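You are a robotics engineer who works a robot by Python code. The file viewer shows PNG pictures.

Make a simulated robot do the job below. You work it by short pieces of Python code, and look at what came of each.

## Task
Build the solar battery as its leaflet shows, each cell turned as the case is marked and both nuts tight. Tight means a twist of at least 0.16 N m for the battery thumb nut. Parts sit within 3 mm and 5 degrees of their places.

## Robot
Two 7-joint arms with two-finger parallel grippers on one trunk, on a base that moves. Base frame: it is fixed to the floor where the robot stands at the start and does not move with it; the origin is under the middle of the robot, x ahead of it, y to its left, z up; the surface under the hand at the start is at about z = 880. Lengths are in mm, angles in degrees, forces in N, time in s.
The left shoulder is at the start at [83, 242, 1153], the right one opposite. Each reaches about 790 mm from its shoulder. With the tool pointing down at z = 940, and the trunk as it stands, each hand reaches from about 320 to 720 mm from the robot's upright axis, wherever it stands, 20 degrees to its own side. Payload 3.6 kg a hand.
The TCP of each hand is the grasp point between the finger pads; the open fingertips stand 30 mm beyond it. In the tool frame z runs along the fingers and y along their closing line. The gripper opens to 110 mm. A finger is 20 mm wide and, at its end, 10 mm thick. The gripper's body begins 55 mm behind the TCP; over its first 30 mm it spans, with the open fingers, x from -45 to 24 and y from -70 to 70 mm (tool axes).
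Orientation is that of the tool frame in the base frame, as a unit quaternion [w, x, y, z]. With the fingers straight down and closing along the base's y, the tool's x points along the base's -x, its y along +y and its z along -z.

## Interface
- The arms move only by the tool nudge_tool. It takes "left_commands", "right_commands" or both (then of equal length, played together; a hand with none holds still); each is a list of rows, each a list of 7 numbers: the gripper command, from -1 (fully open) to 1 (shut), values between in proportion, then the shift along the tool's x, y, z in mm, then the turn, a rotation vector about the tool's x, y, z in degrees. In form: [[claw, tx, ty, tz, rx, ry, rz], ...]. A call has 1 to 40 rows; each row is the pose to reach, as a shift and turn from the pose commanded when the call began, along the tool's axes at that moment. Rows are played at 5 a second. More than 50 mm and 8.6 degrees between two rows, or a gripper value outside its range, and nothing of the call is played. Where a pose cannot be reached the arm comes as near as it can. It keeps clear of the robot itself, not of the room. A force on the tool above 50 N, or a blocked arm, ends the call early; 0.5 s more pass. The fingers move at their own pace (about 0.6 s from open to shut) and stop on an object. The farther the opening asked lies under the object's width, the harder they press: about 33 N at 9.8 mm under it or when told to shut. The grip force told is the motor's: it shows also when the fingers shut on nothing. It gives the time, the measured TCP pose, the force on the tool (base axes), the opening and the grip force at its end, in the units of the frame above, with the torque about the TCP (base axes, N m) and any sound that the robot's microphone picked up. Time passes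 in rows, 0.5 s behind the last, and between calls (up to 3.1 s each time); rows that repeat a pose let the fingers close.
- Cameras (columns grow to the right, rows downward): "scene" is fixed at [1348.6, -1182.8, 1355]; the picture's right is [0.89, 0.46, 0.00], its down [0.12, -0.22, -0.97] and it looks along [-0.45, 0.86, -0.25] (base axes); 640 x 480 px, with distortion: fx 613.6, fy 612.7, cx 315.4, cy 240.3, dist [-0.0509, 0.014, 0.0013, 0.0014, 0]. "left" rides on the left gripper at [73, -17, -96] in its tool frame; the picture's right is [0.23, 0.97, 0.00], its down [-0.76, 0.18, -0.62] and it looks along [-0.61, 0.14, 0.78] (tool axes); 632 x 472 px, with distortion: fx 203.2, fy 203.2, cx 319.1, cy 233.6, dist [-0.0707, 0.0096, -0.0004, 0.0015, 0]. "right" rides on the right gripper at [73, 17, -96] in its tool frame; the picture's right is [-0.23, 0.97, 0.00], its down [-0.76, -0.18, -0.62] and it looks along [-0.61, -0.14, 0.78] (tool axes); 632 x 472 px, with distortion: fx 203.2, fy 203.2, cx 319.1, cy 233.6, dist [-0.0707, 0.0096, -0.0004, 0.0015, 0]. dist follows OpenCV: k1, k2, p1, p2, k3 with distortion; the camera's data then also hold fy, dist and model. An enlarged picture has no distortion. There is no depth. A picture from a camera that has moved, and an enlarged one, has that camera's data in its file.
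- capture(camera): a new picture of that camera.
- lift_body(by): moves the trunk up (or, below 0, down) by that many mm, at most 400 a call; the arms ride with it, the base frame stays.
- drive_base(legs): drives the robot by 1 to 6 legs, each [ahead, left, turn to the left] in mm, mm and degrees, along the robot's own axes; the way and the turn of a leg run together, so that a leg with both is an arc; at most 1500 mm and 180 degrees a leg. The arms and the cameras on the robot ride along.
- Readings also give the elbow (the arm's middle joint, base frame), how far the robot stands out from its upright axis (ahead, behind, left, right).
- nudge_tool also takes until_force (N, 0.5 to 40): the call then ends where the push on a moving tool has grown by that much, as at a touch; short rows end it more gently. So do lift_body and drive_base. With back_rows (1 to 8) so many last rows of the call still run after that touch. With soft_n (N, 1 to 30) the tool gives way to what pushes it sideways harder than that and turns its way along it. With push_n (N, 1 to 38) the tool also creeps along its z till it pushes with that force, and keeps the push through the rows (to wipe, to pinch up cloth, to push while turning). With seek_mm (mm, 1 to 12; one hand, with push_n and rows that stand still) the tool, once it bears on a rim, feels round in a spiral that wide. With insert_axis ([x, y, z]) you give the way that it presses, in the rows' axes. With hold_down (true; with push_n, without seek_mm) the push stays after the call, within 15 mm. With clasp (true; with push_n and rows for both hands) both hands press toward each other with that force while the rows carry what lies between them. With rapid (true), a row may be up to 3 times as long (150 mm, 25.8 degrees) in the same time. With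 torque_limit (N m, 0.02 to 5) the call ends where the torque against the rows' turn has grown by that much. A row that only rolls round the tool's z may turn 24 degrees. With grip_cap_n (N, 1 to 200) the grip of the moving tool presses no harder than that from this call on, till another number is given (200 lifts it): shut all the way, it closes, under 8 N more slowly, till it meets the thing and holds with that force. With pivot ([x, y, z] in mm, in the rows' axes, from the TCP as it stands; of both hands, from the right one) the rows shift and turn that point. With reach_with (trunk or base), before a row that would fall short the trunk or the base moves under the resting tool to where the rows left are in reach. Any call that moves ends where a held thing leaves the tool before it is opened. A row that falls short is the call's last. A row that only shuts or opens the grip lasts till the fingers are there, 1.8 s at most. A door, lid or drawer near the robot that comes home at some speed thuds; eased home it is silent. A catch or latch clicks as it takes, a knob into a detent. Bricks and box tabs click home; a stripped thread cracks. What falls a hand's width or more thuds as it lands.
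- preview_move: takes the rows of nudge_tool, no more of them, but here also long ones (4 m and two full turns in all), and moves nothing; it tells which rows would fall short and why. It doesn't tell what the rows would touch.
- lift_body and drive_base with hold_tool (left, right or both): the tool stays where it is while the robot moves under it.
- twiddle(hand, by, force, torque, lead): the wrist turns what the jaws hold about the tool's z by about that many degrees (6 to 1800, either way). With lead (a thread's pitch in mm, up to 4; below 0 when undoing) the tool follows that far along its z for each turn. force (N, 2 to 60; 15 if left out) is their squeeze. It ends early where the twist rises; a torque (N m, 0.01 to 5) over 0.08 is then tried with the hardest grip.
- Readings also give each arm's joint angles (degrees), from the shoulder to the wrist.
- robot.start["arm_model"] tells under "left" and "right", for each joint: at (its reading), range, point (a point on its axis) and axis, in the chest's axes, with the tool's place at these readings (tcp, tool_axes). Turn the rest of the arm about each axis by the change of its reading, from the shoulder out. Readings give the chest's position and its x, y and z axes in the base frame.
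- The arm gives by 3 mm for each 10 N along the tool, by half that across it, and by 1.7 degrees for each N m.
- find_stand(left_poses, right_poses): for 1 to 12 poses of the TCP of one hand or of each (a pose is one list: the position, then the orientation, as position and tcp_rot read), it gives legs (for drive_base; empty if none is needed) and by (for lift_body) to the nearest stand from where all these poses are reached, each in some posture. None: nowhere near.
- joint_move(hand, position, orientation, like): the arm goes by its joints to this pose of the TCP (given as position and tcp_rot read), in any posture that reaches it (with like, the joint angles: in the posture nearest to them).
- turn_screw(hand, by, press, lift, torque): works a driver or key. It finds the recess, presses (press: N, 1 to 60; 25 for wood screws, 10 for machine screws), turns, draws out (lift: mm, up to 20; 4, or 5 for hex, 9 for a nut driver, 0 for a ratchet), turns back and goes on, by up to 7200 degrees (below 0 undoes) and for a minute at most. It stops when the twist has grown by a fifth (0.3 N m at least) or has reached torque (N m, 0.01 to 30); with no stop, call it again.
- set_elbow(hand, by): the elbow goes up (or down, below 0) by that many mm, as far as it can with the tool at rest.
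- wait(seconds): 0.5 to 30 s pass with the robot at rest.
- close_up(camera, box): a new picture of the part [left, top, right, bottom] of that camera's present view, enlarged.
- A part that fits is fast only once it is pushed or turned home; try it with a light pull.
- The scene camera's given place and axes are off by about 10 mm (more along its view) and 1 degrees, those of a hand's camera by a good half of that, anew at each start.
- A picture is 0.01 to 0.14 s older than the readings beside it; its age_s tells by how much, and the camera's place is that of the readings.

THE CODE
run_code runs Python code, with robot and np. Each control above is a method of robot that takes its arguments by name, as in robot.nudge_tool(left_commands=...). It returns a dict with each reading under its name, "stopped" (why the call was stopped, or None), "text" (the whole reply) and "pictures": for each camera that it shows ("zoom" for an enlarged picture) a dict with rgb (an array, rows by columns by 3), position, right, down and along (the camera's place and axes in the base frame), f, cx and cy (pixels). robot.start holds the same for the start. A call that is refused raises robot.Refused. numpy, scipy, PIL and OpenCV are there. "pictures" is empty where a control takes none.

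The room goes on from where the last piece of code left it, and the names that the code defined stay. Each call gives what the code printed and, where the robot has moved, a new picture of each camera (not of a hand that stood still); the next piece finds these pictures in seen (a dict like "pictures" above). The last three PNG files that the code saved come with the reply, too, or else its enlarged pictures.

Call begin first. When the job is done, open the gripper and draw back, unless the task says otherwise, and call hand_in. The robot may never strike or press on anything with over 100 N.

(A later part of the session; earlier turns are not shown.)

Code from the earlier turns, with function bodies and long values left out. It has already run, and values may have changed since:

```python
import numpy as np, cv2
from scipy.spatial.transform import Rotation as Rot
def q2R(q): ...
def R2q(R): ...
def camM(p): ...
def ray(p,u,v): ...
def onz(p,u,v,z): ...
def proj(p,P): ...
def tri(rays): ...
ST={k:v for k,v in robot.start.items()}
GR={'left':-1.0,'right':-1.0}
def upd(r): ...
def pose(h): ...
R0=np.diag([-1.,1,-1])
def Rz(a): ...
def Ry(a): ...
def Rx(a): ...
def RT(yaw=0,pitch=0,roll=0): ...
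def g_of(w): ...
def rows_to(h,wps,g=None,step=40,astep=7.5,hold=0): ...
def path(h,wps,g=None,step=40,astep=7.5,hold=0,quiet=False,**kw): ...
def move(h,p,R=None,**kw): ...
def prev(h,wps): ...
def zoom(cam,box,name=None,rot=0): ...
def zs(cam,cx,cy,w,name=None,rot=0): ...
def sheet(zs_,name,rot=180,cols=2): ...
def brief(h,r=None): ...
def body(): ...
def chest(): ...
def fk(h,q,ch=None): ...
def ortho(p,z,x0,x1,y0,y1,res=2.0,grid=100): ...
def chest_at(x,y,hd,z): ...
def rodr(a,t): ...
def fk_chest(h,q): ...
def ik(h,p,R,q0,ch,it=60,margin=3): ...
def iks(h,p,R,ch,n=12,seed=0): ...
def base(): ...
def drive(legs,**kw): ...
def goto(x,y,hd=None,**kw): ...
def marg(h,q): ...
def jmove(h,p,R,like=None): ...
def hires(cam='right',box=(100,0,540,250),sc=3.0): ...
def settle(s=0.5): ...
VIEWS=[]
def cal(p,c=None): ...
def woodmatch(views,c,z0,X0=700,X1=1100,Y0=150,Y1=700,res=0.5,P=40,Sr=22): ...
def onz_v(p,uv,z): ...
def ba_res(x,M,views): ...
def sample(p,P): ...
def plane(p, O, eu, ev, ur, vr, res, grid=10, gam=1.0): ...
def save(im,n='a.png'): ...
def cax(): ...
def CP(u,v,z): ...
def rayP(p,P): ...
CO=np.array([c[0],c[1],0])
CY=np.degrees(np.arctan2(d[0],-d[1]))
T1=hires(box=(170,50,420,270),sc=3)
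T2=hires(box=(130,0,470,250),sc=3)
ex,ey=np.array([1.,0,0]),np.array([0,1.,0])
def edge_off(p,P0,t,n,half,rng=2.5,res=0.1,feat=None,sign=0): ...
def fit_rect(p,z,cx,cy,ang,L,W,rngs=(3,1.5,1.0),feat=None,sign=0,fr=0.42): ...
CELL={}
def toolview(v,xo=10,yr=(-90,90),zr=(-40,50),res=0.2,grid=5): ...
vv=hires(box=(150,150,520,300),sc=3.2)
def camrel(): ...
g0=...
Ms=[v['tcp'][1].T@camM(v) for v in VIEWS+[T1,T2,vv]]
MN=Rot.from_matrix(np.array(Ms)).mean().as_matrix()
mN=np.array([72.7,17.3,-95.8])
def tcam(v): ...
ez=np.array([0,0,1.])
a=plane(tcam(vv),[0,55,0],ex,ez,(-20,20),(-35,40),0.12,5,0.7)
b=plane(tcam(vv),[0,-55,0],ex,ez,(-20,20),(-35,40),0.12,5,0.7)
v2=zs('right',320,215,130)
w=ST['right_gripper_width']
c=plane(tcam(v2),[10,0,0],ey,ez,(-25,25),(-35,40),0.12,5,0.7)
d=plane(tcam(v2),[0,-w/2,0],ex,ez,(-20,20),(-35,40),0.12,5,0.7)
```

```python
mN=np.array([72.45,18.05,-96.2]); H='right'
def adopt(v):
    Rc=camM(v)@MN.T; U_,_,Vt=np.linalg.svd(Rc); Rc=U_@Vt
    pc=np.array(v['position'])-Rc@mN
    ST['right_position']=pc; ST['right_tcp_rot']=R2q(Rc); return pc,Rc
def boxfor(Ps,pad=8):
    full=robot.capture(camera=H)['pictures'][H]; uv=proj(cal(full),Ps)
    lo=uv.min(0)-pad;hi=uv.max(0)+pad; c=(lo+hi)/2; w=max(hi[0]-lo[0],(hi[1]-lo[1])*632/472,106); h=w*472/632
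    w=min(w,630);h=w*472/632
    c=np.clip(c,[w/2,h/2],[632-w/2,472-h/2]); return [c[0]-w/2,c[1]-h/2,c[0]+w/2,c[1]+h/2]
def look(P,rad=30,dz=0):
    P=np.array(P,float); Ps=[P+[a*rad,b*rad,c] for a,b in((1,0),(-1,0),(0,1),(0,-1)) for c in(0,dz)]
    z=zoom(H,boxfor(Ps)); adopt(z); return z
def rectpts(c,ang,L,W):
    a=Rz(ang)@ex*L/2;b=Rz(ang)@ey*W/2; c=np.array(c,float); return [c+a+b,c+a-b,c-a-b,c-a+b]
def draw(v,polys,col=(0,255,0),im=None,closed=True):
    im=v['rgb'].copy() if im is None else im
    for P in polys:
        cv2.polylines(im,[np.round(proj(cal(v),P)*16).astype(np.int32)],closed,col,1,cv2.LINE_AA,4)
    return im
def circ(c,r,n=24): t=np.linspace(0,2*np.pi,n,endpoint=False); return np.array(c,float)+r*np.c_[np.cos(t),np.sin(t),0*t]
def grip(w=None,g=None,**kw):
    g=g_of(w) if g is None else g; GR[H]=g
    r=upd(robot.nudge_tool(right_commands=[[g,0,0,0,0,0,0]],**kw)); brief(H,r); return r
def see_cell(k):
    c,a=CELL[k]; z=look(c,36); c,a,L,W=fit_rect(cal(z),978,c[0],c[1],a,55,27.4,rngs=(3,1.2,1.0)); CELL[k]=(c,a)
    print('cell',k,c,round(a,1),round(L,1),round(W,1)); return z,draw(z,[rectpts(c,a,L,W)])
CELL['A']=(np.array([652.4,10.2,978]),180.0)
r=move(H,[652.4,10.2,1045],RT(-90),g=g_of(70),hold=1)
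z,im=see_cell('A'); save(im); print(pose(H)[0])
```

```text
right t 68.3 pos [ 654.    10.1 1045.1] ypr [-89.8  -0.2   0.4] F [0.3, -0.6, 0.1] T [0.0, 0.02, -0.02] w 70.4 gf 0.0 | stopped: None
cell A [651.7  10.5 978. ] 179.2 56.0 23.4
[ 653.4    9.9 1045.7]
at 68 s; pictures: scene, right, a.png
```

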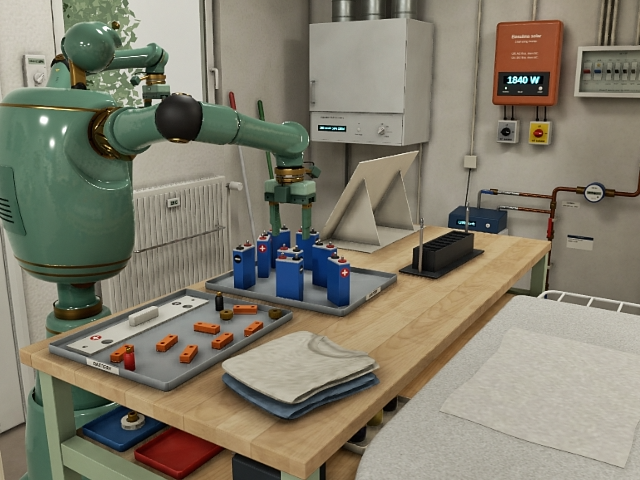

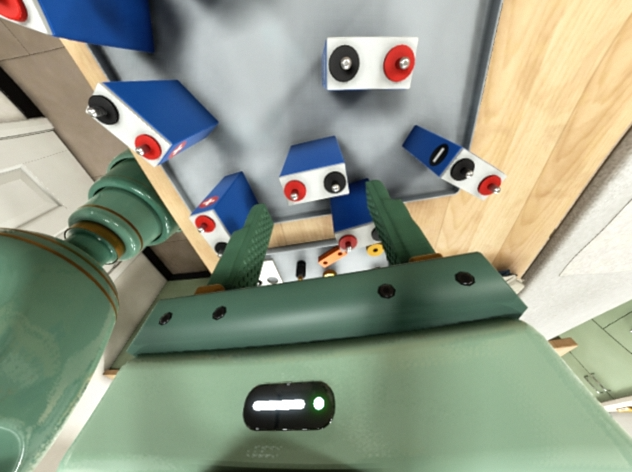

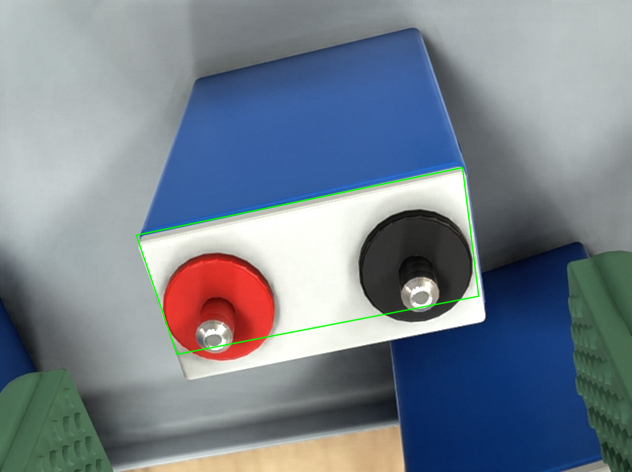

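```python
from scipy.optimize import minimize
from scipy.ndimage import map_coordinates
def seg(a,b,n=12):
    a=np.array(a,float);b=np.array(b,float);t=(np.arange(n)+.5)/n
    return np.c_[a+(b-a)*t[:,None],np.tile((b-a)/np.linalg.norm(b-a),(n,1))]
def ring(c,r,n=24,a0=0,a1=360):
    t=np.radians(a0+(a1-a0)*(np.arange(n)+.5)/n); return np.c_[np.array(c,float)+r*np.c_[np.cos(t),np.sin(t),0*t],np.c_[-np.sin(t),np.cos(t),0*t]]
def rect_t(L,W,z=0,c=(0,0),nl=16,nw=8,m=1.0):
    x,y=c
    return np.vstack([seg([x-L/2+m,y+W/2,z],[x+L/2-m,y+W/2,z],nl),seg([x-L/2+m,y-W/2,z],[x+L/2-m,y-W/2,z],nl),seg([x+L/2,y-W/2+m,z],[x+L/2,y+W/2-m,z],nw),seg([x-L/2,y-W/2+m,z],[x-L/2,y+W/2-m,z],nw)])
def pproj(p,P):
    c=(P-p['position'])@camM(p); return np.stack([c[...,0]/c[...,2]*p['f']+p['cx'],c[...,1]/c[...,2]*p['f']+p['cy']],-1)
def grads(v,sig,gam=0.7):
    key=('g',sig,gam)
    if key not in v:
        im=cv2.GaussianBlur(255*(v['rgb'].astype('f4')/255)**gam,(0,0),sig)
        v[key]=np.dstack([cv2.Sobel(im,cv2.CV_32F,1,0)/8*sig,cv2.Sobel(im,cv2.CV_32F,0,1)/8*sig])
    return v[key]
def bil(G,uv):
    u=np.clip(uv[...,0],0,G.shape[1]-1.001);w=np.clip(uv[...,1],0,G.shape[0]-1.001);i=w.astype(int);j=u.astype(int);a=(u-j)[...,None];b=(w-i)[...,None]
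    out=(G[i,j]*(1-a)+G[i,j+1]*a)*(1-b)+(G[i+1,j]*(1-a)+G[i+1,j+1]*a)*b
    return out*((u==uv[...,0])&(w==uv[...,1]))[...,None]
def escore(p,G,P,Tn):
    uv=pproj(p,P); t=pproj(p,P+0.1*Tn)-uv; t/=np.linalg.norm(t,axis=-1,keepdims=True)+1e-9
    g=bil(G,uv); d=-g[...,:3]*t[...,1:2]+g[...,3:]*t[...,0:1]
    return np.sqrt(np.linalg.norm(d,axis=-1)+1.0).mean(-1)
def place(T,c,ang): R=Rz(ang); return T[:,:3]@R.T+np.array(c,float),T[:,3:]@R.T
def tfit(v,T,c,ang,rng=5,arng=3,p=None,freez=False,sig=(2.5,1.2),st=0.6):
    p=cal(v) if p is None else p; c=np.array(c,float); best=(-1,)
    G=grads(v,sig[0]); o=np.arange(-rng,rng+.01,st); D=np.stack(np.meshgrid(o,o,[0.]),-1).reshape(-1,3)
    for a in (np.arange(-arng,arng+.01,1.5) if arng else [0]):
        P,Tn=place(T,c,ang+a); s=escore(p,G,P[None]+D[:,None],Tn[None]); k=s.argmax()
        if s[k]>best[0]: best=(s[k],c+D[k],ang+a)
    _,c,ang=best; G=grads(v,sig[1]); ax=(c-p['position']);ax=ax/abs(ax[2])
    def un(x): return c+np.array([x[0],x[1],0])+(ax*x[3]*3 if freez else 0),ang+(x[2] if arng else 0)
    f=lambda x:-escore(p,G,*place(T,*un(x)))
    s=minimize(f,np.zeros(4),method='Nelder-Mead',options=dict(initial_simplex=np.vstack([np.zeros(4),0.4*np.eye(4)]),xatol=0.02,fatol=1e-4))
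    c,ang=un(s.x); return c,ang,-s.fun
def dots(v,T,c,ang,p=None,im=None,col=(0,255,0)):
    p=cal(v) if p is None else p; im=v['rgb'].copy() if im is None else im
    for u in pproj(p,place(T,c,ang)[0]): cv2.circle(im,tuple(int(round(x*16)) for x in u),20,col,-1,cv2.LINE_AA,4)
    return im
c,a,s=tfit(z,rect_t(55,27.5),[652,9,978],180); print(c,a,s)
def cellT(x): return np.vstack([rect_t(x[0],x[1]),ring([x[2],0,x[3]],x[4]),ring([-x[2],0,x[3]],x[4])])
best=[]
for h in (2,3,4,5):
    f=lambda x:-escore(cal(z),grads(z,1.5),*place(cellT(x[3:]),c+[x[0],x[1],0],a+x[2]))
    x0=np.array([0,0,0,55,27.5,17,h,9.5]); s=minimize(f,x0,method='Nelder-Mead',options=dict(initial_simplex=np.vstack([x0,x0+0.4*np.eye(8)]),maxiter=3000)); print(np.round(s.x,2).tolist(),s.fun); best.append((s.fun,s.x))
xb=min(best,key=lambda b:b[0])[1]
im=dots(z,cellT(xb[3:]),c+[xb[0],xb[1],0],a+xb[2])
b=plane(cal(z),c+[xb[0],xb[1],0],Rz(a)@ex,ez,(-32,32),(-20,28),0.1017,5,0.8)
save(np.hstack([im,b[:472]]))
```

```text
[652.8   7.1 978. ] 179.84318463710684 5.760036388913203
[-0.98, 0.13, -0.03, 56.86, 27.89, 17.51, 2.19, 10.11] -7.37030376344311
[-0.95, 0.17, -0.04, 56.82, 27.93, 17.53, 2.27, 10.1] -7.3622844178212
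[-0.98, 0.14, -0.04, 56.85, 27.9, 17.51, 2.21, 10.11] -7.370141276333636
[-0.91, 0.64, -0.07, 56.75, 28.9, 17.43, 3.23, 10.04] -7.798035174956567
at 68 s; pictures: a.png
```

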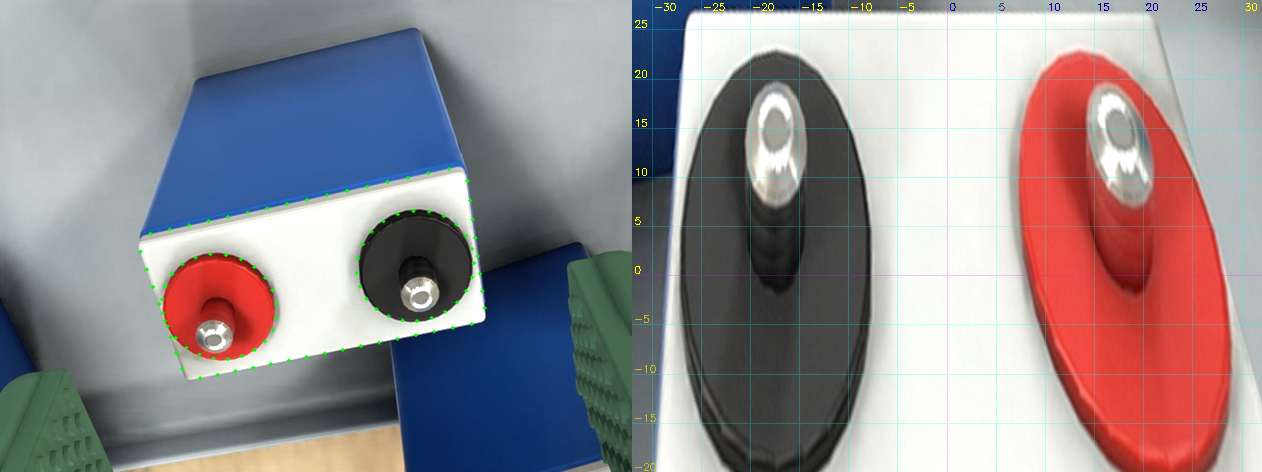

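```python
r=move(H,[651.9,8.3,983],RT(-90),step=15,until_force=6)
z2=look([652,8,980],34)
for zt in (978,980,982):
  for vv_ in (z,z2):
    f=lambda x:-escore(cal(vv_),grads(vv_,1.5),*place(np.vstack([ring([x[2],0,2.5],x[3]),ring([-x[2],0,2.5],x[3])]),[x[0],x[1],zt],180+x[4]))
    c0,_,_=tfit(vv_,np.vstack([ring([17.4,0,2.5],10),ring([-17.4,0,2.5],10)]),[652,8,zt],180)
    x0=np.array([c0[0],c0[1],17.4,10,0]); s=minimize(f,x0,method='Nelder-Mead',options=dict(initial_simplex=np.vstack([x0,x0+0.4*np.eye(5)]))); print(zt,np.round(s.x,2).tolist(),round(s.fun,2))
print(pose(H)[0]); save(z2['rgb'])
```

```text
right t 71.3 pos [652.9   8.2 982.7] ypr [-89.8  -0.1  -0.1] F [-0.5, 0.3, 0.3] T [-0.01, -0.01, -0.02] w 70.4 gf 0.0 | stopped: None
978 [651.83, 7.4, 17.51, 10.08, -0.2] -8.03
978 [649.32, 8.15, 17.65, 10.41, -0.34] -6.36
980 [652.04, 8.32, 17.29, 9.96, -0.2] -8.03
980 [649.67, 9.64, 17.29, 10.2, -0.34] -6.36
982 [652.26, 9.24, 17.08, 9.84, -0.2] -8.03
982 [650.03, 11.12, 16.92, 9.99, -0.34] -6.36
[650.3   8.4 982. ]
at 71 s; pictures: scene, right, a.png
```

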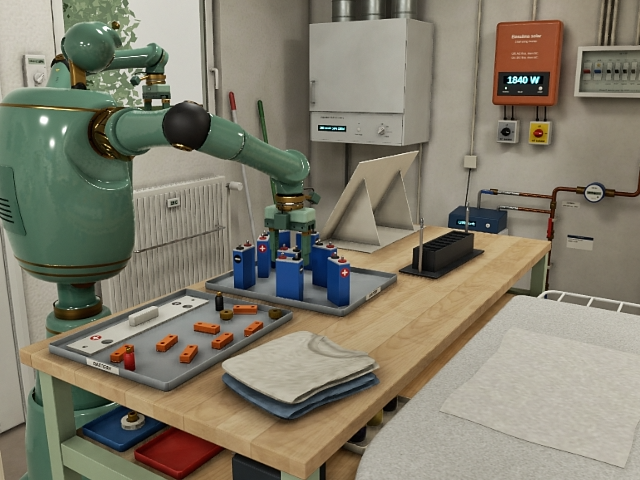

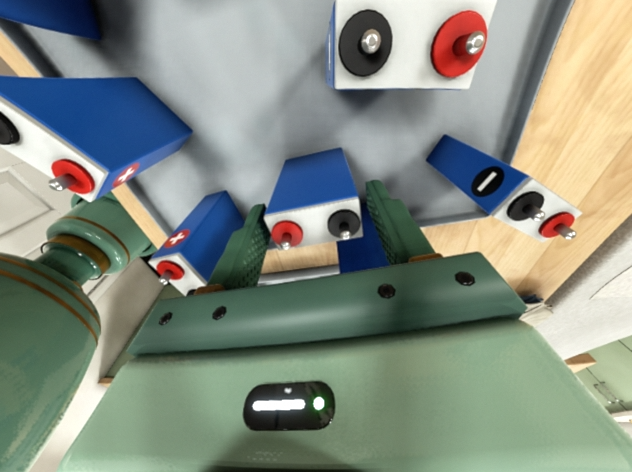

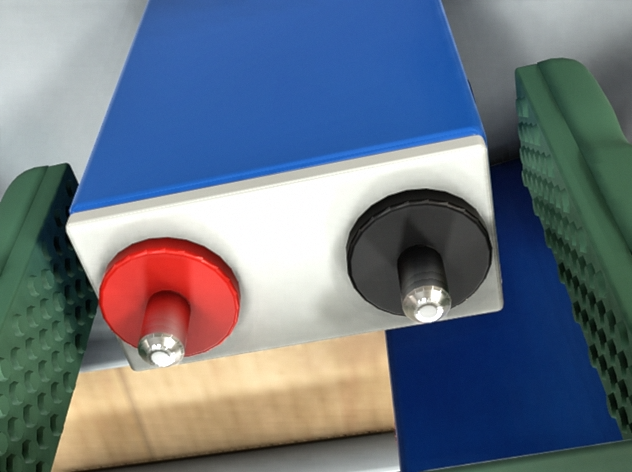

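```python
r=grip(g=1,grip_cap_n=4); settle(); brief(H)
r=grip(g=1,grip_cap_n=200); settle(); brief(H)
def inhand(P=(0,0,5),rad=34):
    P=np.array(P,float); full={'position':0,'f':203.2,'cx':319.1,'cy':233.6,'fy':203.2,'dist':[-0.0707,0.0096,-0.0004,0.0015,0]}
    uv=proj(tcam(full),[P+[a*rad,b*rad,0] for a,b in((1,0),(-1,0),(0,1),(0,-1))]); c=(uv.min(0)+uv.max(0))/2; w=max(106,np.ptp(uv[:,0])+12)
    z=zs(H,c[0],c[1],w); adopt(z); return z
z3=inhand()
# tool frame flipped so that z is up: (x,y,z)->(-x,y,-z) equals the world with yaw 0
def ucam(v):
    q=tcam(v); F=R0
    q.update(position=F@q['position'],right=F@q['right'],down=F@q['down'],along=F@q['along']); return q
def full_t(x): # L,W,half spacing,disc h,disc r, cap thickness
    L,W,s,h,r,t=x
    return np.vstack([seg([-L/2+1,-W/2,0],[L/2-1,-W/2,0],12),seg([-L/2+1,W/2,-t],[L/2-1,W/2,-t],16),seg([L/2,-W/2+1,0],[L/2,W/2-1,0],8),seg([-L/2,-W/2+1,0],[-L/2,W/2-1,0],8),ring([s,0,h],r,12,180,360),ring([-s,0,h],r,12,180,360),ring([s,0,0],r,12,0,180),ring([-s,0,0],r,12,0,180)])
pu=ucam(z3)
for Lfix in (55,56):
    T=full_t([Lfix,27.5,17.2,2.5,9.9,2]); c,a,s=tfit(z3,T,[0,0,-2],90,p=pu,freez=True); print(c,a,s)
    f=lambda x:-escore(pu,grads(z3,1.5),*place(full_t([Lfix,*x[4:]]),x[:3],x[3]))
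    x0=np.r_[c,a,27.5,17.2,2.5,9.9,2]; s=minimize(f,x0,method='Nelder-Mead',options=dict(initial_simplex=np.vstack([x0,x0+0.4*np.eye(9)]),maxiter=5000)); print(np.round(s.x,2).tolist(),s.fun)
save(dots(z3,full_t([Lfix,*s.x[4:]]),s.x[:3],s.x[3],p=pu))
```

```text
right t 72.9 pos [652.7   8.1 982.4] ypr [-89.9   0.2  -0. ] F [0.4, 0.1, -0.5] T [-0.02, -0.02, -0.02] w 56.1 gf 3.4 | stopped: None
   > right_mean force: [-0.14, -0.24, -0.16]
right t 73.4 pos [652.7   8.2 982.4] ypr [-89.9   0.2  -0. ] F [-0.2, 0.0, 0.4] T [-0.04, -0.02, 0.01] w 56.1 gf 2.5 | stopped: None
right t 74.1 pos [653.    8.7 982.4] ypr [-89.9   0.2  -0. ] F [-0.3, -0.3, 0.0] T [-0.02, -0.02, 0.01] w 55.7 gf 31.9 | stopped: None
   > right_mean force: [-0.07, -0.28, 0.11]
right t 74.6 pos [653.    8.7 982.4] ypr [-89.9   0.2  -0. ] F [-0.1, 0.4, 0.6] T [-0.03, -0.02, -0.02] w 55.7 gf 31.8 | stopped: None
[ 0.7 -0.3 -3.3] 88.20154196110721 4.421567543909858
[-0.86, -0.32, -0.32, 89.9, 25.7, 17.22, 1.96, 9.65, 4.97] -6.58708532508513
[ 2.3 -0.3 -4.7] 90.09678646580689 4.70005110530065
[2.23, -0.23, -4.51, 90.12, 26.82, 17.13, 2.11, 10.04, 2.65] -5.141264909460467
at 75 s; pictures: scene, right, a.png
```

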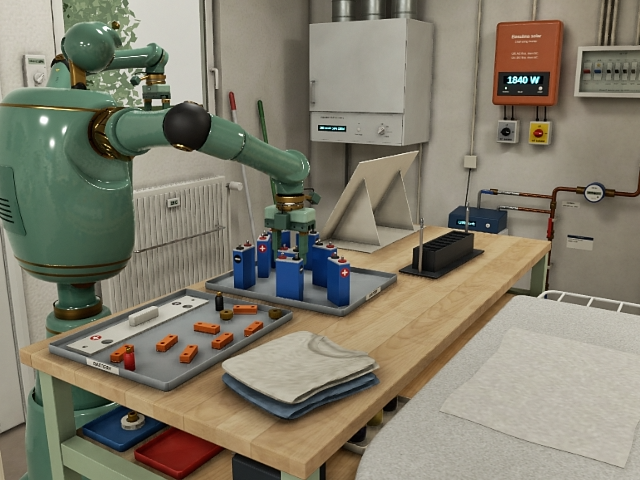

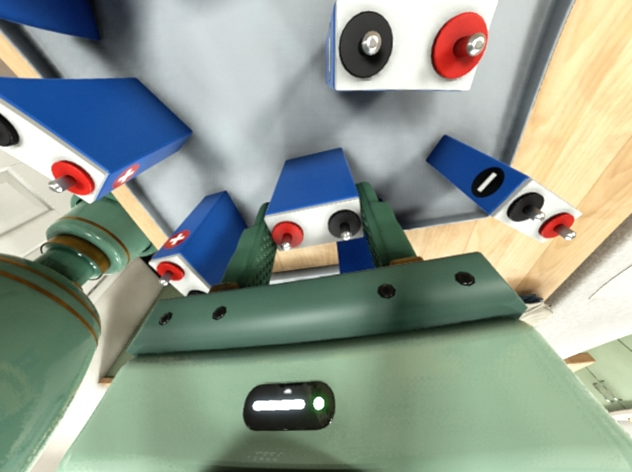

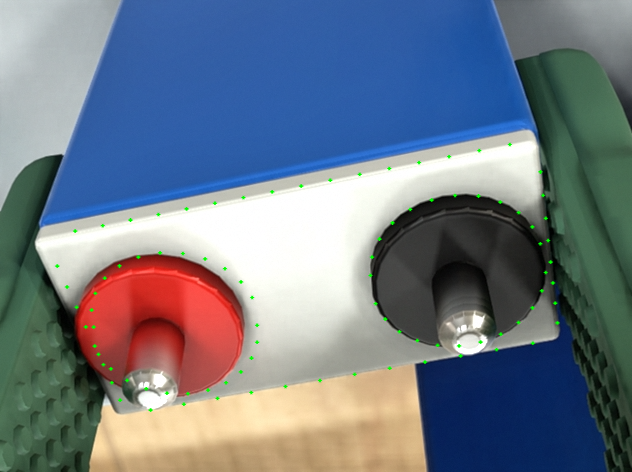

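```python
for zz in(-3,0,2):
    Q=np.array([onz(pu,u,v,zz) for u,v in [(35,240),(534,142),(559,339),(116,415)]]); print(zz,Q[:,:2].round(1).tolist(),[round(float(np.linalg.norm(Q[i]-Q[i-1])),1) for i in range(4)],Q.mean(0))
a=plane(pu,[0,0,1],ey,-ex,(-35,35),(-22,22),0.1,5)
b=plane(pu,[-1.5,0,0],ey,ez,(-35,35),(-19,25),0.1,5)
save(np.hstack([a,b]))
```

```text
-3 [[-13.4, -28.7], [-13.3, 27.3], [14.4, 27.7], [14.3, -28.9]] [27.7, 56.0, 27.8, 56.5] [ 0.5 -0.6 -3. ]
0 [[-15.2, -27.3], [-15.1, 27.0], [11.8, 27.3], [11.7, -27.5]] [26.8, 54.3, 26.9, 54.8] [-1.7 -0.1  0. ]
2 [[-16.3, -26.4], [-16.3, 26.8], [10.1, 27.1], [9.9, -26.6]] [26.3, 53.1, 26.4, 53.7] [-3.2  0.2  2. ]
at 75 s; pictures: a.png
```

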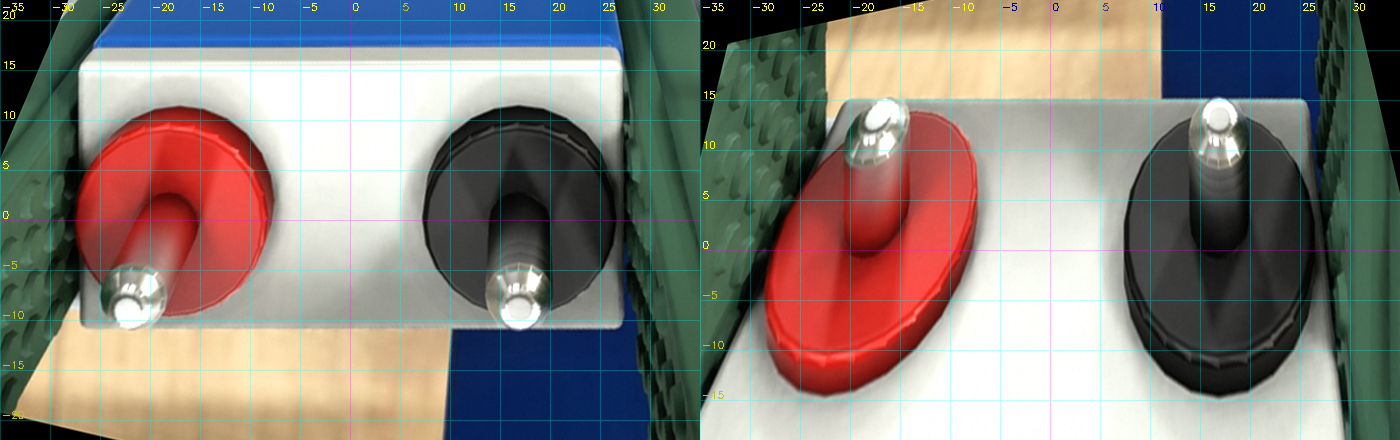

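```python
p,R=pose(H); r=move(H,p+[0,0,125],step=25,hold=2)
CA=CY-90   # angle of the U axis
for zp in(884,886,888):
  for k in(2,4,5,1):
    pv=cal(VIEWS[k]); c,a,L,W=fit_rect(pv,zp,CO[0],CO[1],CA,332,108,rngs=(5,2,1)); print(zp,k,c,round(a,2),round(L,1),round(W,1))
```

```text
right t 76.5 pos [ 652.     8.9 1107.8] ypr [-89.9   0.2  -0. ] F [-0.4, -0.3, -2.8] T [-0.04, 0.0, -0.01] w 55.7 gf 32.1 | stopped: None
   > right_mean force: [0.0, 0.0, -2.88]
884 2 [900.4 433.3 884. ] -97.79 331.9 110.5
884 4 [900.1 433.6 884. ] -97.65 331.5 110.2
884 5 [901.  434.7 884. ] -97.75 329.0 110.5
884 1 [901.4 435.9 884. ] -97.67 322.1 110.3
886 2 [900.1 433.5 886. ] -97.79 330.0 109.9
886 4 [900.3 433.3 886. ] -97.66 329.6 109.6
886 5 [900.8 434.3 886. ] -97.75 327.1 109.8
886 1 [901.5 435.9 886. ] -97.68 322.0 109.6
888 2 [899.8 433.7 888. ] -97.79 328.1 109.2
888 4 [900.5 433.1 888. ] -97.65 327.7 109.0
888 5 [900.9 436.9 888. ] -97.75 333.1 109.1
888 1 [901.6 435.8 888. ] -97.68 322.0 109.0
at 76 s; pictures: scene, right
```

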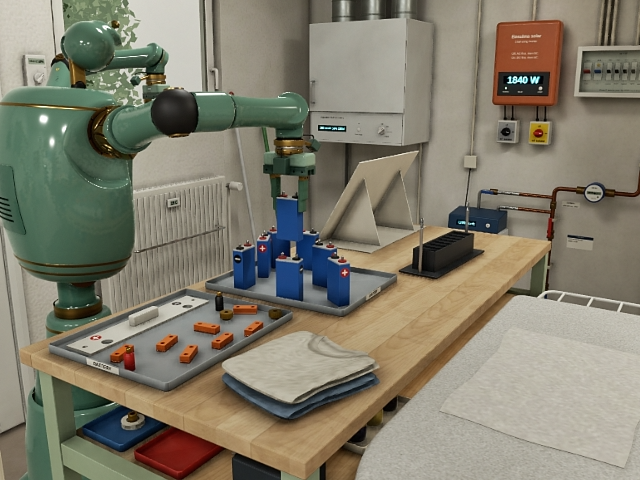

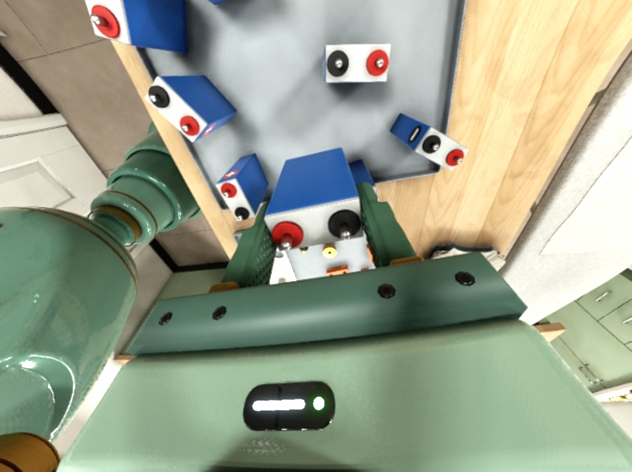

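```python
CO=np.array([900.4,433.3,0]);CY=-7.78;U,V=cax()
def to_case(yaw,z=1150,R=None):
    b=base(); d=np.array([158-b[0],369-b[1],0]); tgt=np.array([880,410,z])-d
    p,R_=pose(H); path(H,[([p[0],p[1],max(z,p[2])],R_),(tgt,RT(yaw) if R is None else R)])
    goto(158,369,70); print(ST['right_joint angles'],ST['right_elbow'])
to_case(CY-90)
def slot_u(i): return -112+32*(i-1)
r=move(H,CP(slot_u(1),0,1075)+[0,0,75],RT(CY-90),hold=1); print(ST['right_joint angles'],ST['right_elbow'])
```

```text
right t 78.2 pos [ 761.   -67.3 1150.5] ypr [-97.9  -0.1  -0.1] F [0.0, 0.7, -4.0] T [-0.01, 0.02, -0.02] w 55.7 gf 32.9 | stopped: None
base [159.5 368.4  69.9] stopped None
[50.5, 108.5, -45.8, 83.4, -114.2, 112.7, -68.0] [671.1, 192.3, 1321.4]
right t 85.8 pos [ 916.3  544.5 1149.3] ypr [-97.7  -0.1   0.1] F [-0.4, 0.9, -3.3] T [0.02, 0.03, 0.01] w 55.7 gf 31.8 | stopped: None
[84.7, 71.0, -52.6, 55.1, -164.9, 142.0, -88.2] [716.6, 353.0, 1252.1]
at 86 s; pictures: scene, right, left
```

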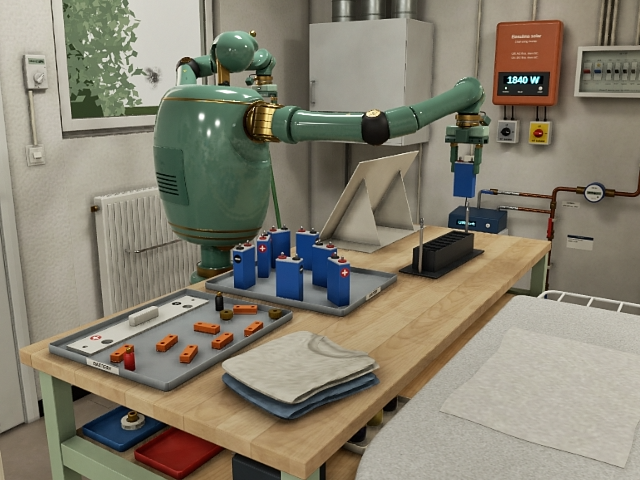

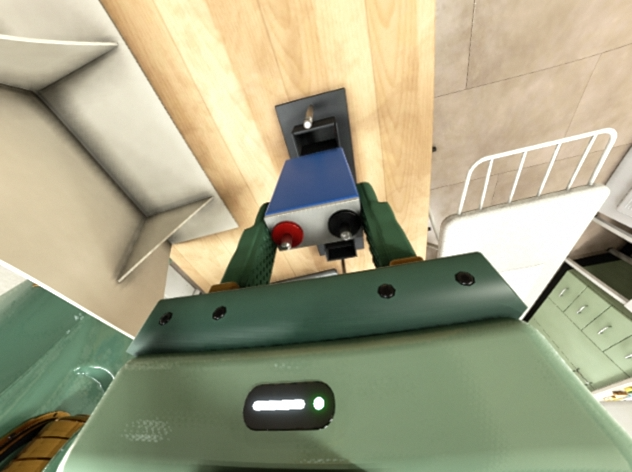

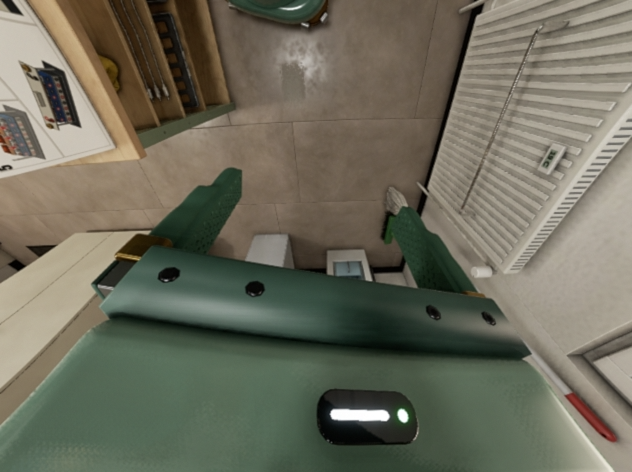

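```python
def elbow(by): r=upd(robot.set_elbow(hand=H,by=float(by))); print('elbow',ST['right_elbow'],ST['right_joint angles']); return r
elbow(60)
r=move(H,CP(slot_u(1),0,1055),RT(CY-90),step=25,hold=1); print(ST['right_joint angles'])
z=zs(H,315,150,190); adopt(z)
a=plane(cal(z),CP(0,0,941),U,V,(-175,-95),(-60,60),0.2,10,0.6)
b=plane(ucam(z),[-14,0,0],ey,ez,(-40,40),(-110,10),0.2,10,0.8)
save(np.hstack([np.vstack([z['rgb'],np.zeros((128,632,3),'u1')]),a,b])); print(pose(H)[0]-CP(slot_u(1),0,0))
```

```text
elbow [712.4, 340.3, 1305.0] [127.0, 72.0, -119.5, 55.1, -122.8, 118.2, -71.1]
right t 88.8 pos [ 913.8  543.9 1055.2] ypr [-97.7  -0.2  -0. ] F [0.1, 0.3, -2.7] T [-0.03, 0.04, -0.01] w 55.7 gf 32.4 | stopped: None
[111.7, 75.3, -115.4, 59.4, -112.8, 100.9, -60.6]
[  -2.1   -0.5 1054.4]
at 89 s; pictures: scene, right, a.png
```

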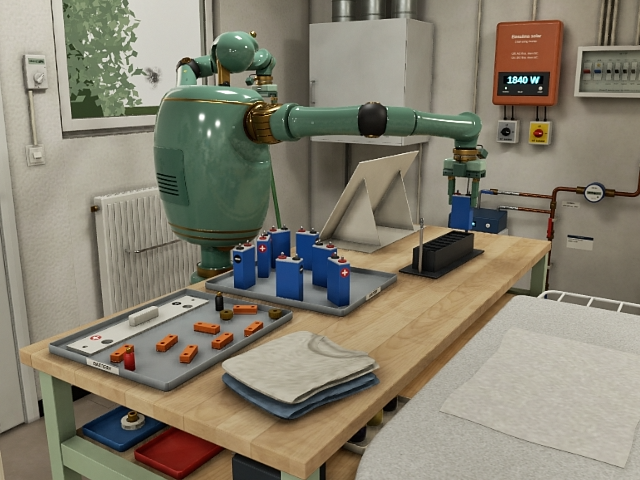

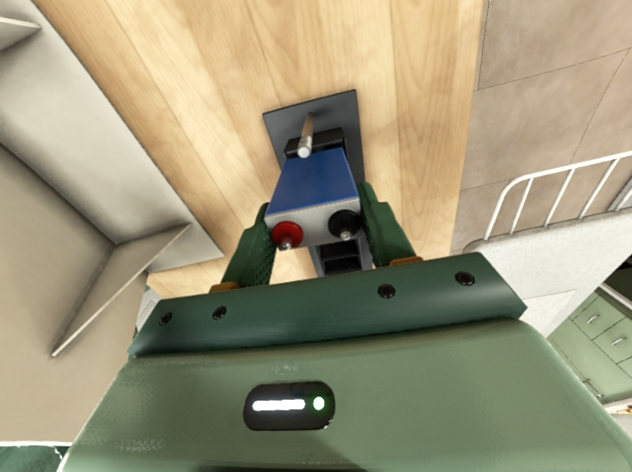

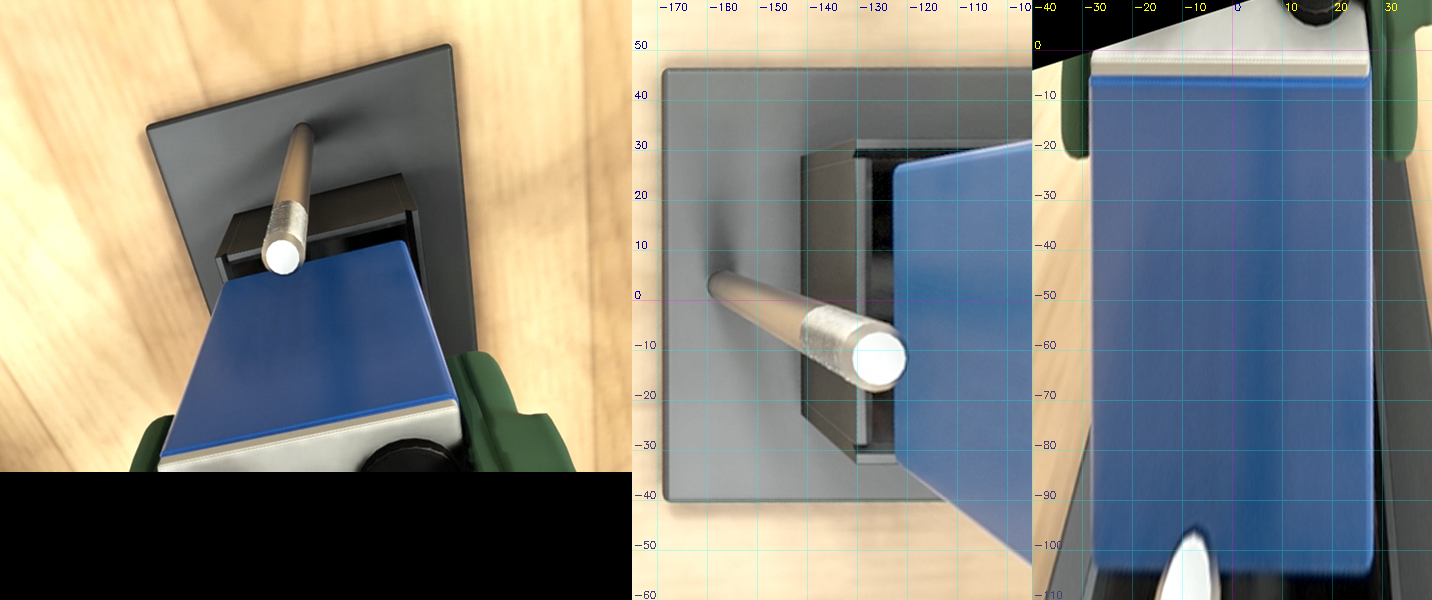

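```python
def hits(o,P,c,R,half):
    o_=R.T@(o-c); d=(P-o)@R; d=np.where(np.abs(d)<1e-9,1e-9,d)
    t1=(-np.array(half)-o_)/d;t2=(np.array(half)-o_)/d
    lo=np.minimum(t1,t2).max(1);hi=np.maximum(t1,t2).min(1); return (lo<hi)&(lo<0.995)&(hi>0)
CASE_T=np.vstack([rect_t(330,110,886,nl=80,nw=30),seg([-129,32.3,941],[129,32.3,941],50),seg([-129,-32.3,941],[129,-32.3,941],50),seg([-130.3,-28,941],[-130.3,28,941],14),seg([130.3,-28,941],[130.3,28,941],14)]+[seg([u+s,-26,941],[u+s,26,941],10) for u in range(-96,97,32) for s in(-.6,.6)])
FILLED=set()
def vis(v,T,c,ang,held=None,extra=()):
    p=cal(v);P,_=place(T,c,ang);o=p['position'];pt,Rt=pose(H);w=ST['right_gripper_width'];Rc=Rz(CY-90)
    uv=pproj(p,P); ok=(uv[:,0]>8)&(uv[:,1]>8)&(uv[:,0]<v['rgb'].shape[1]-8)&(uv[:,1]<v['rgb'].shape[0]-8)
    bx=[(pt+Rt@[0,s*(w/2+7),-15],Rt,(12,9,47)) for s in(1,-1)]+[(pt+Rt@[-10,0,-75],Rt,(36,72,22))]+list(extra)
    if held is not None: bx.append((pt+Rt@held[0],Rt,held[1]))
    for b in bx: ok&=~hits(o,P,*b)
    return T[ok]
def case_boxes():
    Rc=Rz(CY-90); return [(CP(0,0,912),Rc,(130,32,27))]+[(CP(slot_u(i),0,940),Rc,(15.5,29.5,50)) for i in FILLED]+[(CP(s*150,0,958),Rc,(5,5,73)) for s in(1,-1)]
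def see_case(held=None,box=(315,125,250),rng=3.5):
    z=zs(H,*box); adopt(z)
    T=vis(z,CASE_T,CO,CY-90,held,case_boxes()); c,a,s=tfit(z,T,CO,CY-90,rng=rng,arng=0,st=0.5,sig=(1.6,1.0))
    pv=cal(z); G=grads(z,1.0); p,R=pose(H); piv=np.array([p[0],p[1],0])
    def un(x): return piv+Rz(x[2])@(c-piv)+[x[0],x[1],0],a+x[2]
    s=minimize(lambda x:-escore(pv,G,*place(T,*un(x))),np.zeros(3),method='Nelder-Mead',options=dict(initial_simplex=np.vstack([np.zeros(3),0.3*np.eye(3)]),xatol=0.02,fatol=1e-4))
    c,a=un(s.x); rel=Rz(-a)@(p-c); e=Rot.from_matrix(R@R0.T).as_euler('ZYX',degrees=True)
    print('case seen at',c[:2],'yaw',round(a+90,2),'n',len(T),'score',round(-s.fun,2),'| TCP in case frame',np.round(rel,2).tolist(),'ypr',np.round([e[0]-a,-e[1],e[2]],2).tolist())
    return z,c,a,dots(z,T,c,a)
HELD_CELL=(np.array([0,0,48.]),(16,30,56))
z,c,a,im0=see_case(HELD_CELL)
r=move(H,c+Rz(a)@[slot_u(1),0,1050],RT(a),hold=1)
z,c,a,im=see_case(HELD_CELL); save(np.hstack([im0,im]))
```

```text
case seen at [900.7 433.7] yaw -7.7 n 86 score 6.11 | TCP in case frame [-110.83, -2.17, 1054.4] ypr [-0.05, -0.05, 0.12]
right t 89.5 pos [ 915.7  543.3 1052.2] ypr [-97.7  -0.    0.2] F [-0.5, -0.2, -3.9] T [-0.02, 0.04, 0.07] w 55.7 gf 32.9 | stopped: None
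case seen at [900.4 433. ] yaw -7.67 n 84 score 6.02 | TCP in case frame [-110.72, -0.79, 1049.33] ypr [-0.01, -0.11, 0.11]
at 89 s; pictures: scene, right, a.png
```

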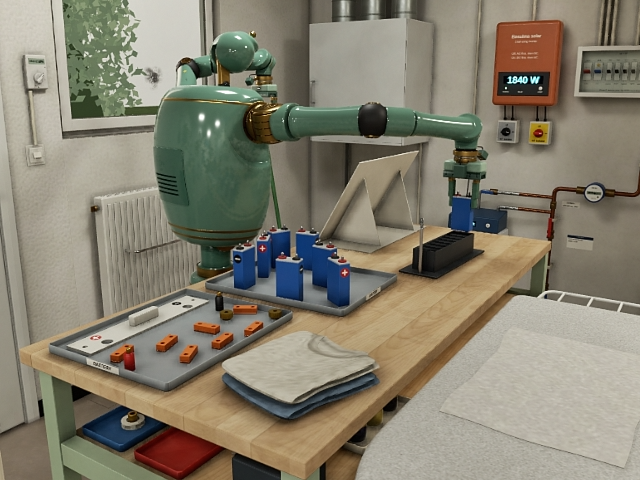

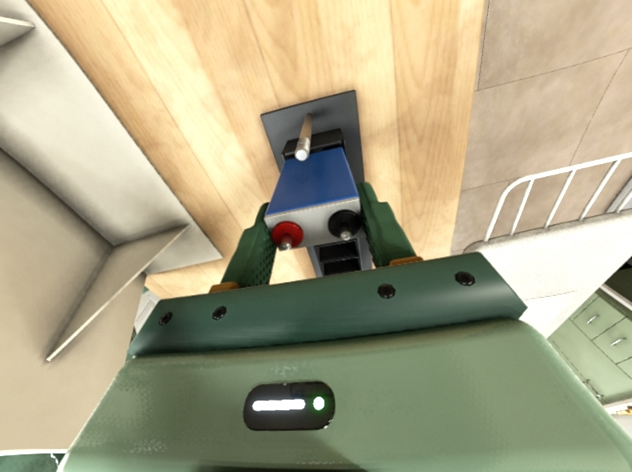

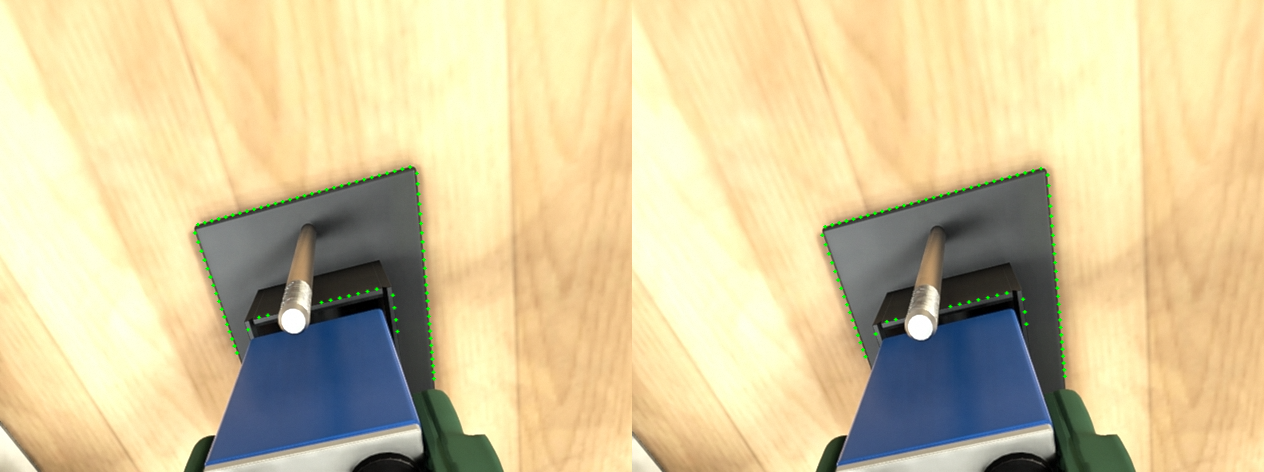

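```python
r=path(H,[(c+Rz(a)@[slot_u(1)-0.2,0,1046],RT(a)),(c+Rz(a)@[slot_u(1)-0.2,0,1025],RT(a))],step=5,hold=2,until_force=6)
print(r['text'][-600:])
```

```text
right t 91.2 pos [ 916.1  544.  1025.3] ypr [-98.1   0.8  -0.4] F [-1.1, -2.7, -2.7] T [-0.31, 0.03, -0.08] w 55.7 gf 32.2 | stopped: None
   > right_mean force: [-0.53, -3.49, -2.51]
07]
right_wrist_force: [-1.1, -2.7, -2.7]
right_mean force: [-0.53, -3.49, -2.51]
right_ft_torque: [-0.31, 0.03, -0.08]
right_gripper_width: 55.7
right_finger_force: 32.2
right_joint angles: [108.5, 73.0, -118.8, 56.1, -106.5, 95.4, -59.9]
right_elbow: [718.5, 342.7, 1266.1]
right joints allow a turn about the tool's z of: [230.0, -110.0]
trunk travel left (down, up): [-368.0, 395.0]
robot x, y, heading: [159.5, 368.3, 69.9]
stands out: [528.0, 288.0, 539.0, 712.0]
chest position: [169.6, 399.6, 1255.1]
chest axes: [[0.341, 0.9354, -0.0931], [-0.9395, 0.3426, 0.0004], [0.0323, 0.0874, 0.9957]]
at 91 s; pictures: scene, right
```

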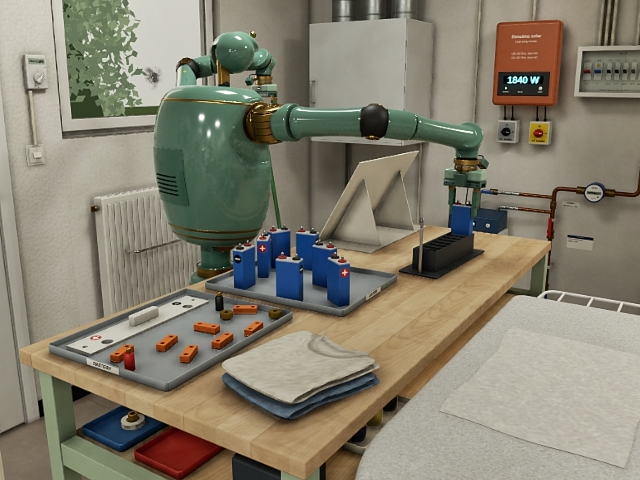

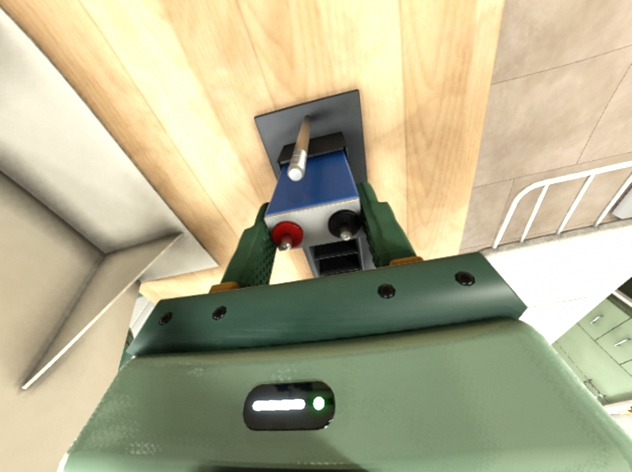

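```python
def rel(ds,step=5,hold=2,g=None,quiet=False,**kw):
    _,R=pose(H); g=GR[H] if g is None else g; GR[H]=g; rows=[];pp=np.zeros(3)
    ds=np.atleast_2d(np.array(ds,float))
    for d in ds:
        n=int(max(1,np.ceil(np.linalg.norm(d-pp)/step)))
        for i in range(1,n+1): rows.append([g]+[float(x) for x in R.T@(pp+(d-pp)*i/n)]+[0,0,0])
        pp=d
    r=upd(robot.nudge_tool(right_commands=rows+[rows[-1]]*hold,**kw))
    if not quiet: brief(H,r)
    return r
r=rel([[-0.3,-1.8,0],[-0.3,-1.8,-25]],until_force=6)
```

```text
right t 93.0 pos [ 916.3  543.8 1001.2] ypr [-97.9   0.4  -0.5] F [-1.1, -1.0, -2.0] T [-0.1, 0.1, -0.04] w 55.7 gf 32.3 | stopped: None
   > right_mean force: [-1.03, -0.94, -3.36]
at 93 s; pictures: scene, right
```

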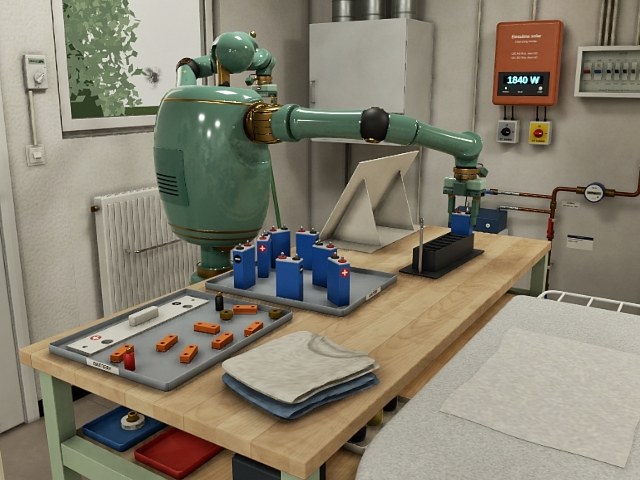

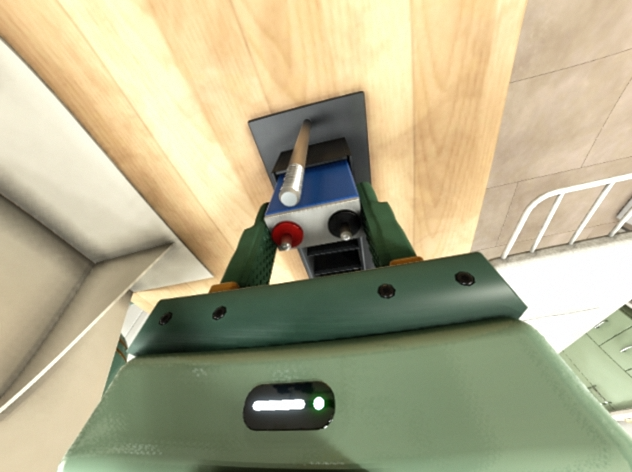

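```python
r=rel([[-0.6,-0.6,0],[-0.6,-0.6,-21]],step=3,until_force=5)
```

```text
right t 95.2 pos [915.9 542.6 989.1] ypr [-97.9   0.3  -0.4] F [-1.4, -1.3, -0.5] T [-0.06, -0.03, -0.05] w 55.7 gf 32.9 | stopped: stopped in row 8 (right hand): the force on the tool changed by as much as was asked; the commanded pose now lies on the row's line, as far along as the tool got
   > stopped in row 8 (right hand): the force on the tool changed by as much as was asked; the commanded pose now lies on the row's line, as far along as the tool got
at 95 s; pictures: scene, right
```

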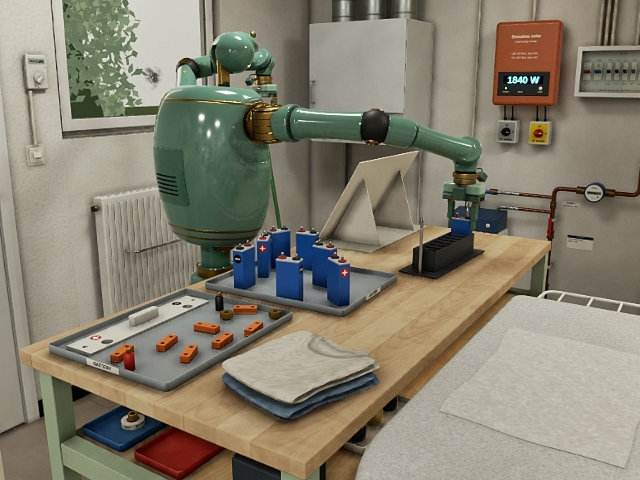

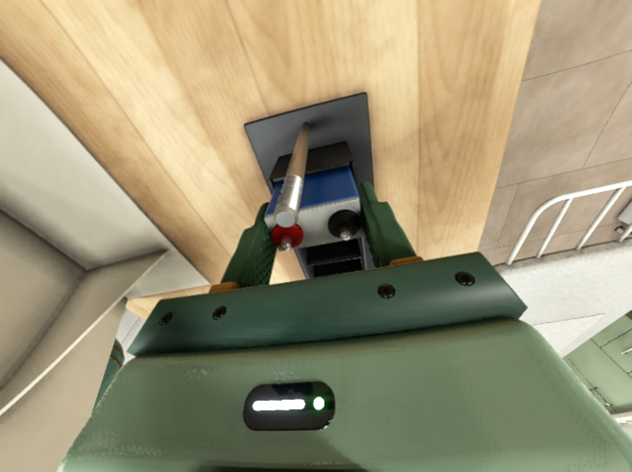

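```python
r=rel([0,0,-3],step=1,until_force=10)
r=grip(70)
r=rel([0,0,70],step=20)
FILLED.add(1)
z=look(CP(slot_u(1),0,986),45)
CELL_T=full_t([56,28,17.5,3,10,2.5])
def tfitz(v,T,c,ang,dz=(-3,-1.5,0,1.5,3),p=None,**kw):
    pp=cal(v) if p is None else p; c=np.array(c,float); ax=c-pp['position'];ax/=abs(ax[2])
    return max([tfit(v,T,c-ax*d,ang,p=p,freez=True,**kw) for d in dz],key=lambda t:t[2])
c,a,s=tfitz(z,CELL_T,CP(slot_u(1),0,986),CY,rng=3,arng=0); print(Rz(90-CY)@(c-CO),a,s); save(dots(z,CELL_T,c,a))
```

```text
right t 96.3 pos [915.7 542.7 989.1] ypr [-98.    0.3  -0.1] F [-0.9, -2.5, 3.9] T [-0.05, -0.03, -0.05] w 55.7 gf 32.3 | stopped: None
   > right_mean force: [-1.61, -1.69, 2.93]
right t 97.9 pos [915.3 544.3 986.9] ypr [-97.7   0.3  -0.3] F [0.3, 0.9, -0.6] T [-0.02, -0.01, 0.0] w 69.9 gf 0.0 | stopped: None
   > right_mean force: [-0.25, -0.05, -0.37]
right t 99.5 pos [ 918.3  543.  1054.8] ypr [-97.9   0.1  -0.4] F [-0.7, 0.1, -0.1] T [0.01, -0.02, 0.01] w 69.9 gf 0.0 | stopped: None
   > right_mean force: [-0.31, -0.64, 0.41]
[-108.5   -1.   981.3] -7.78 6.56527734057247
at 100 s; pictures: scene, right, a.png
```

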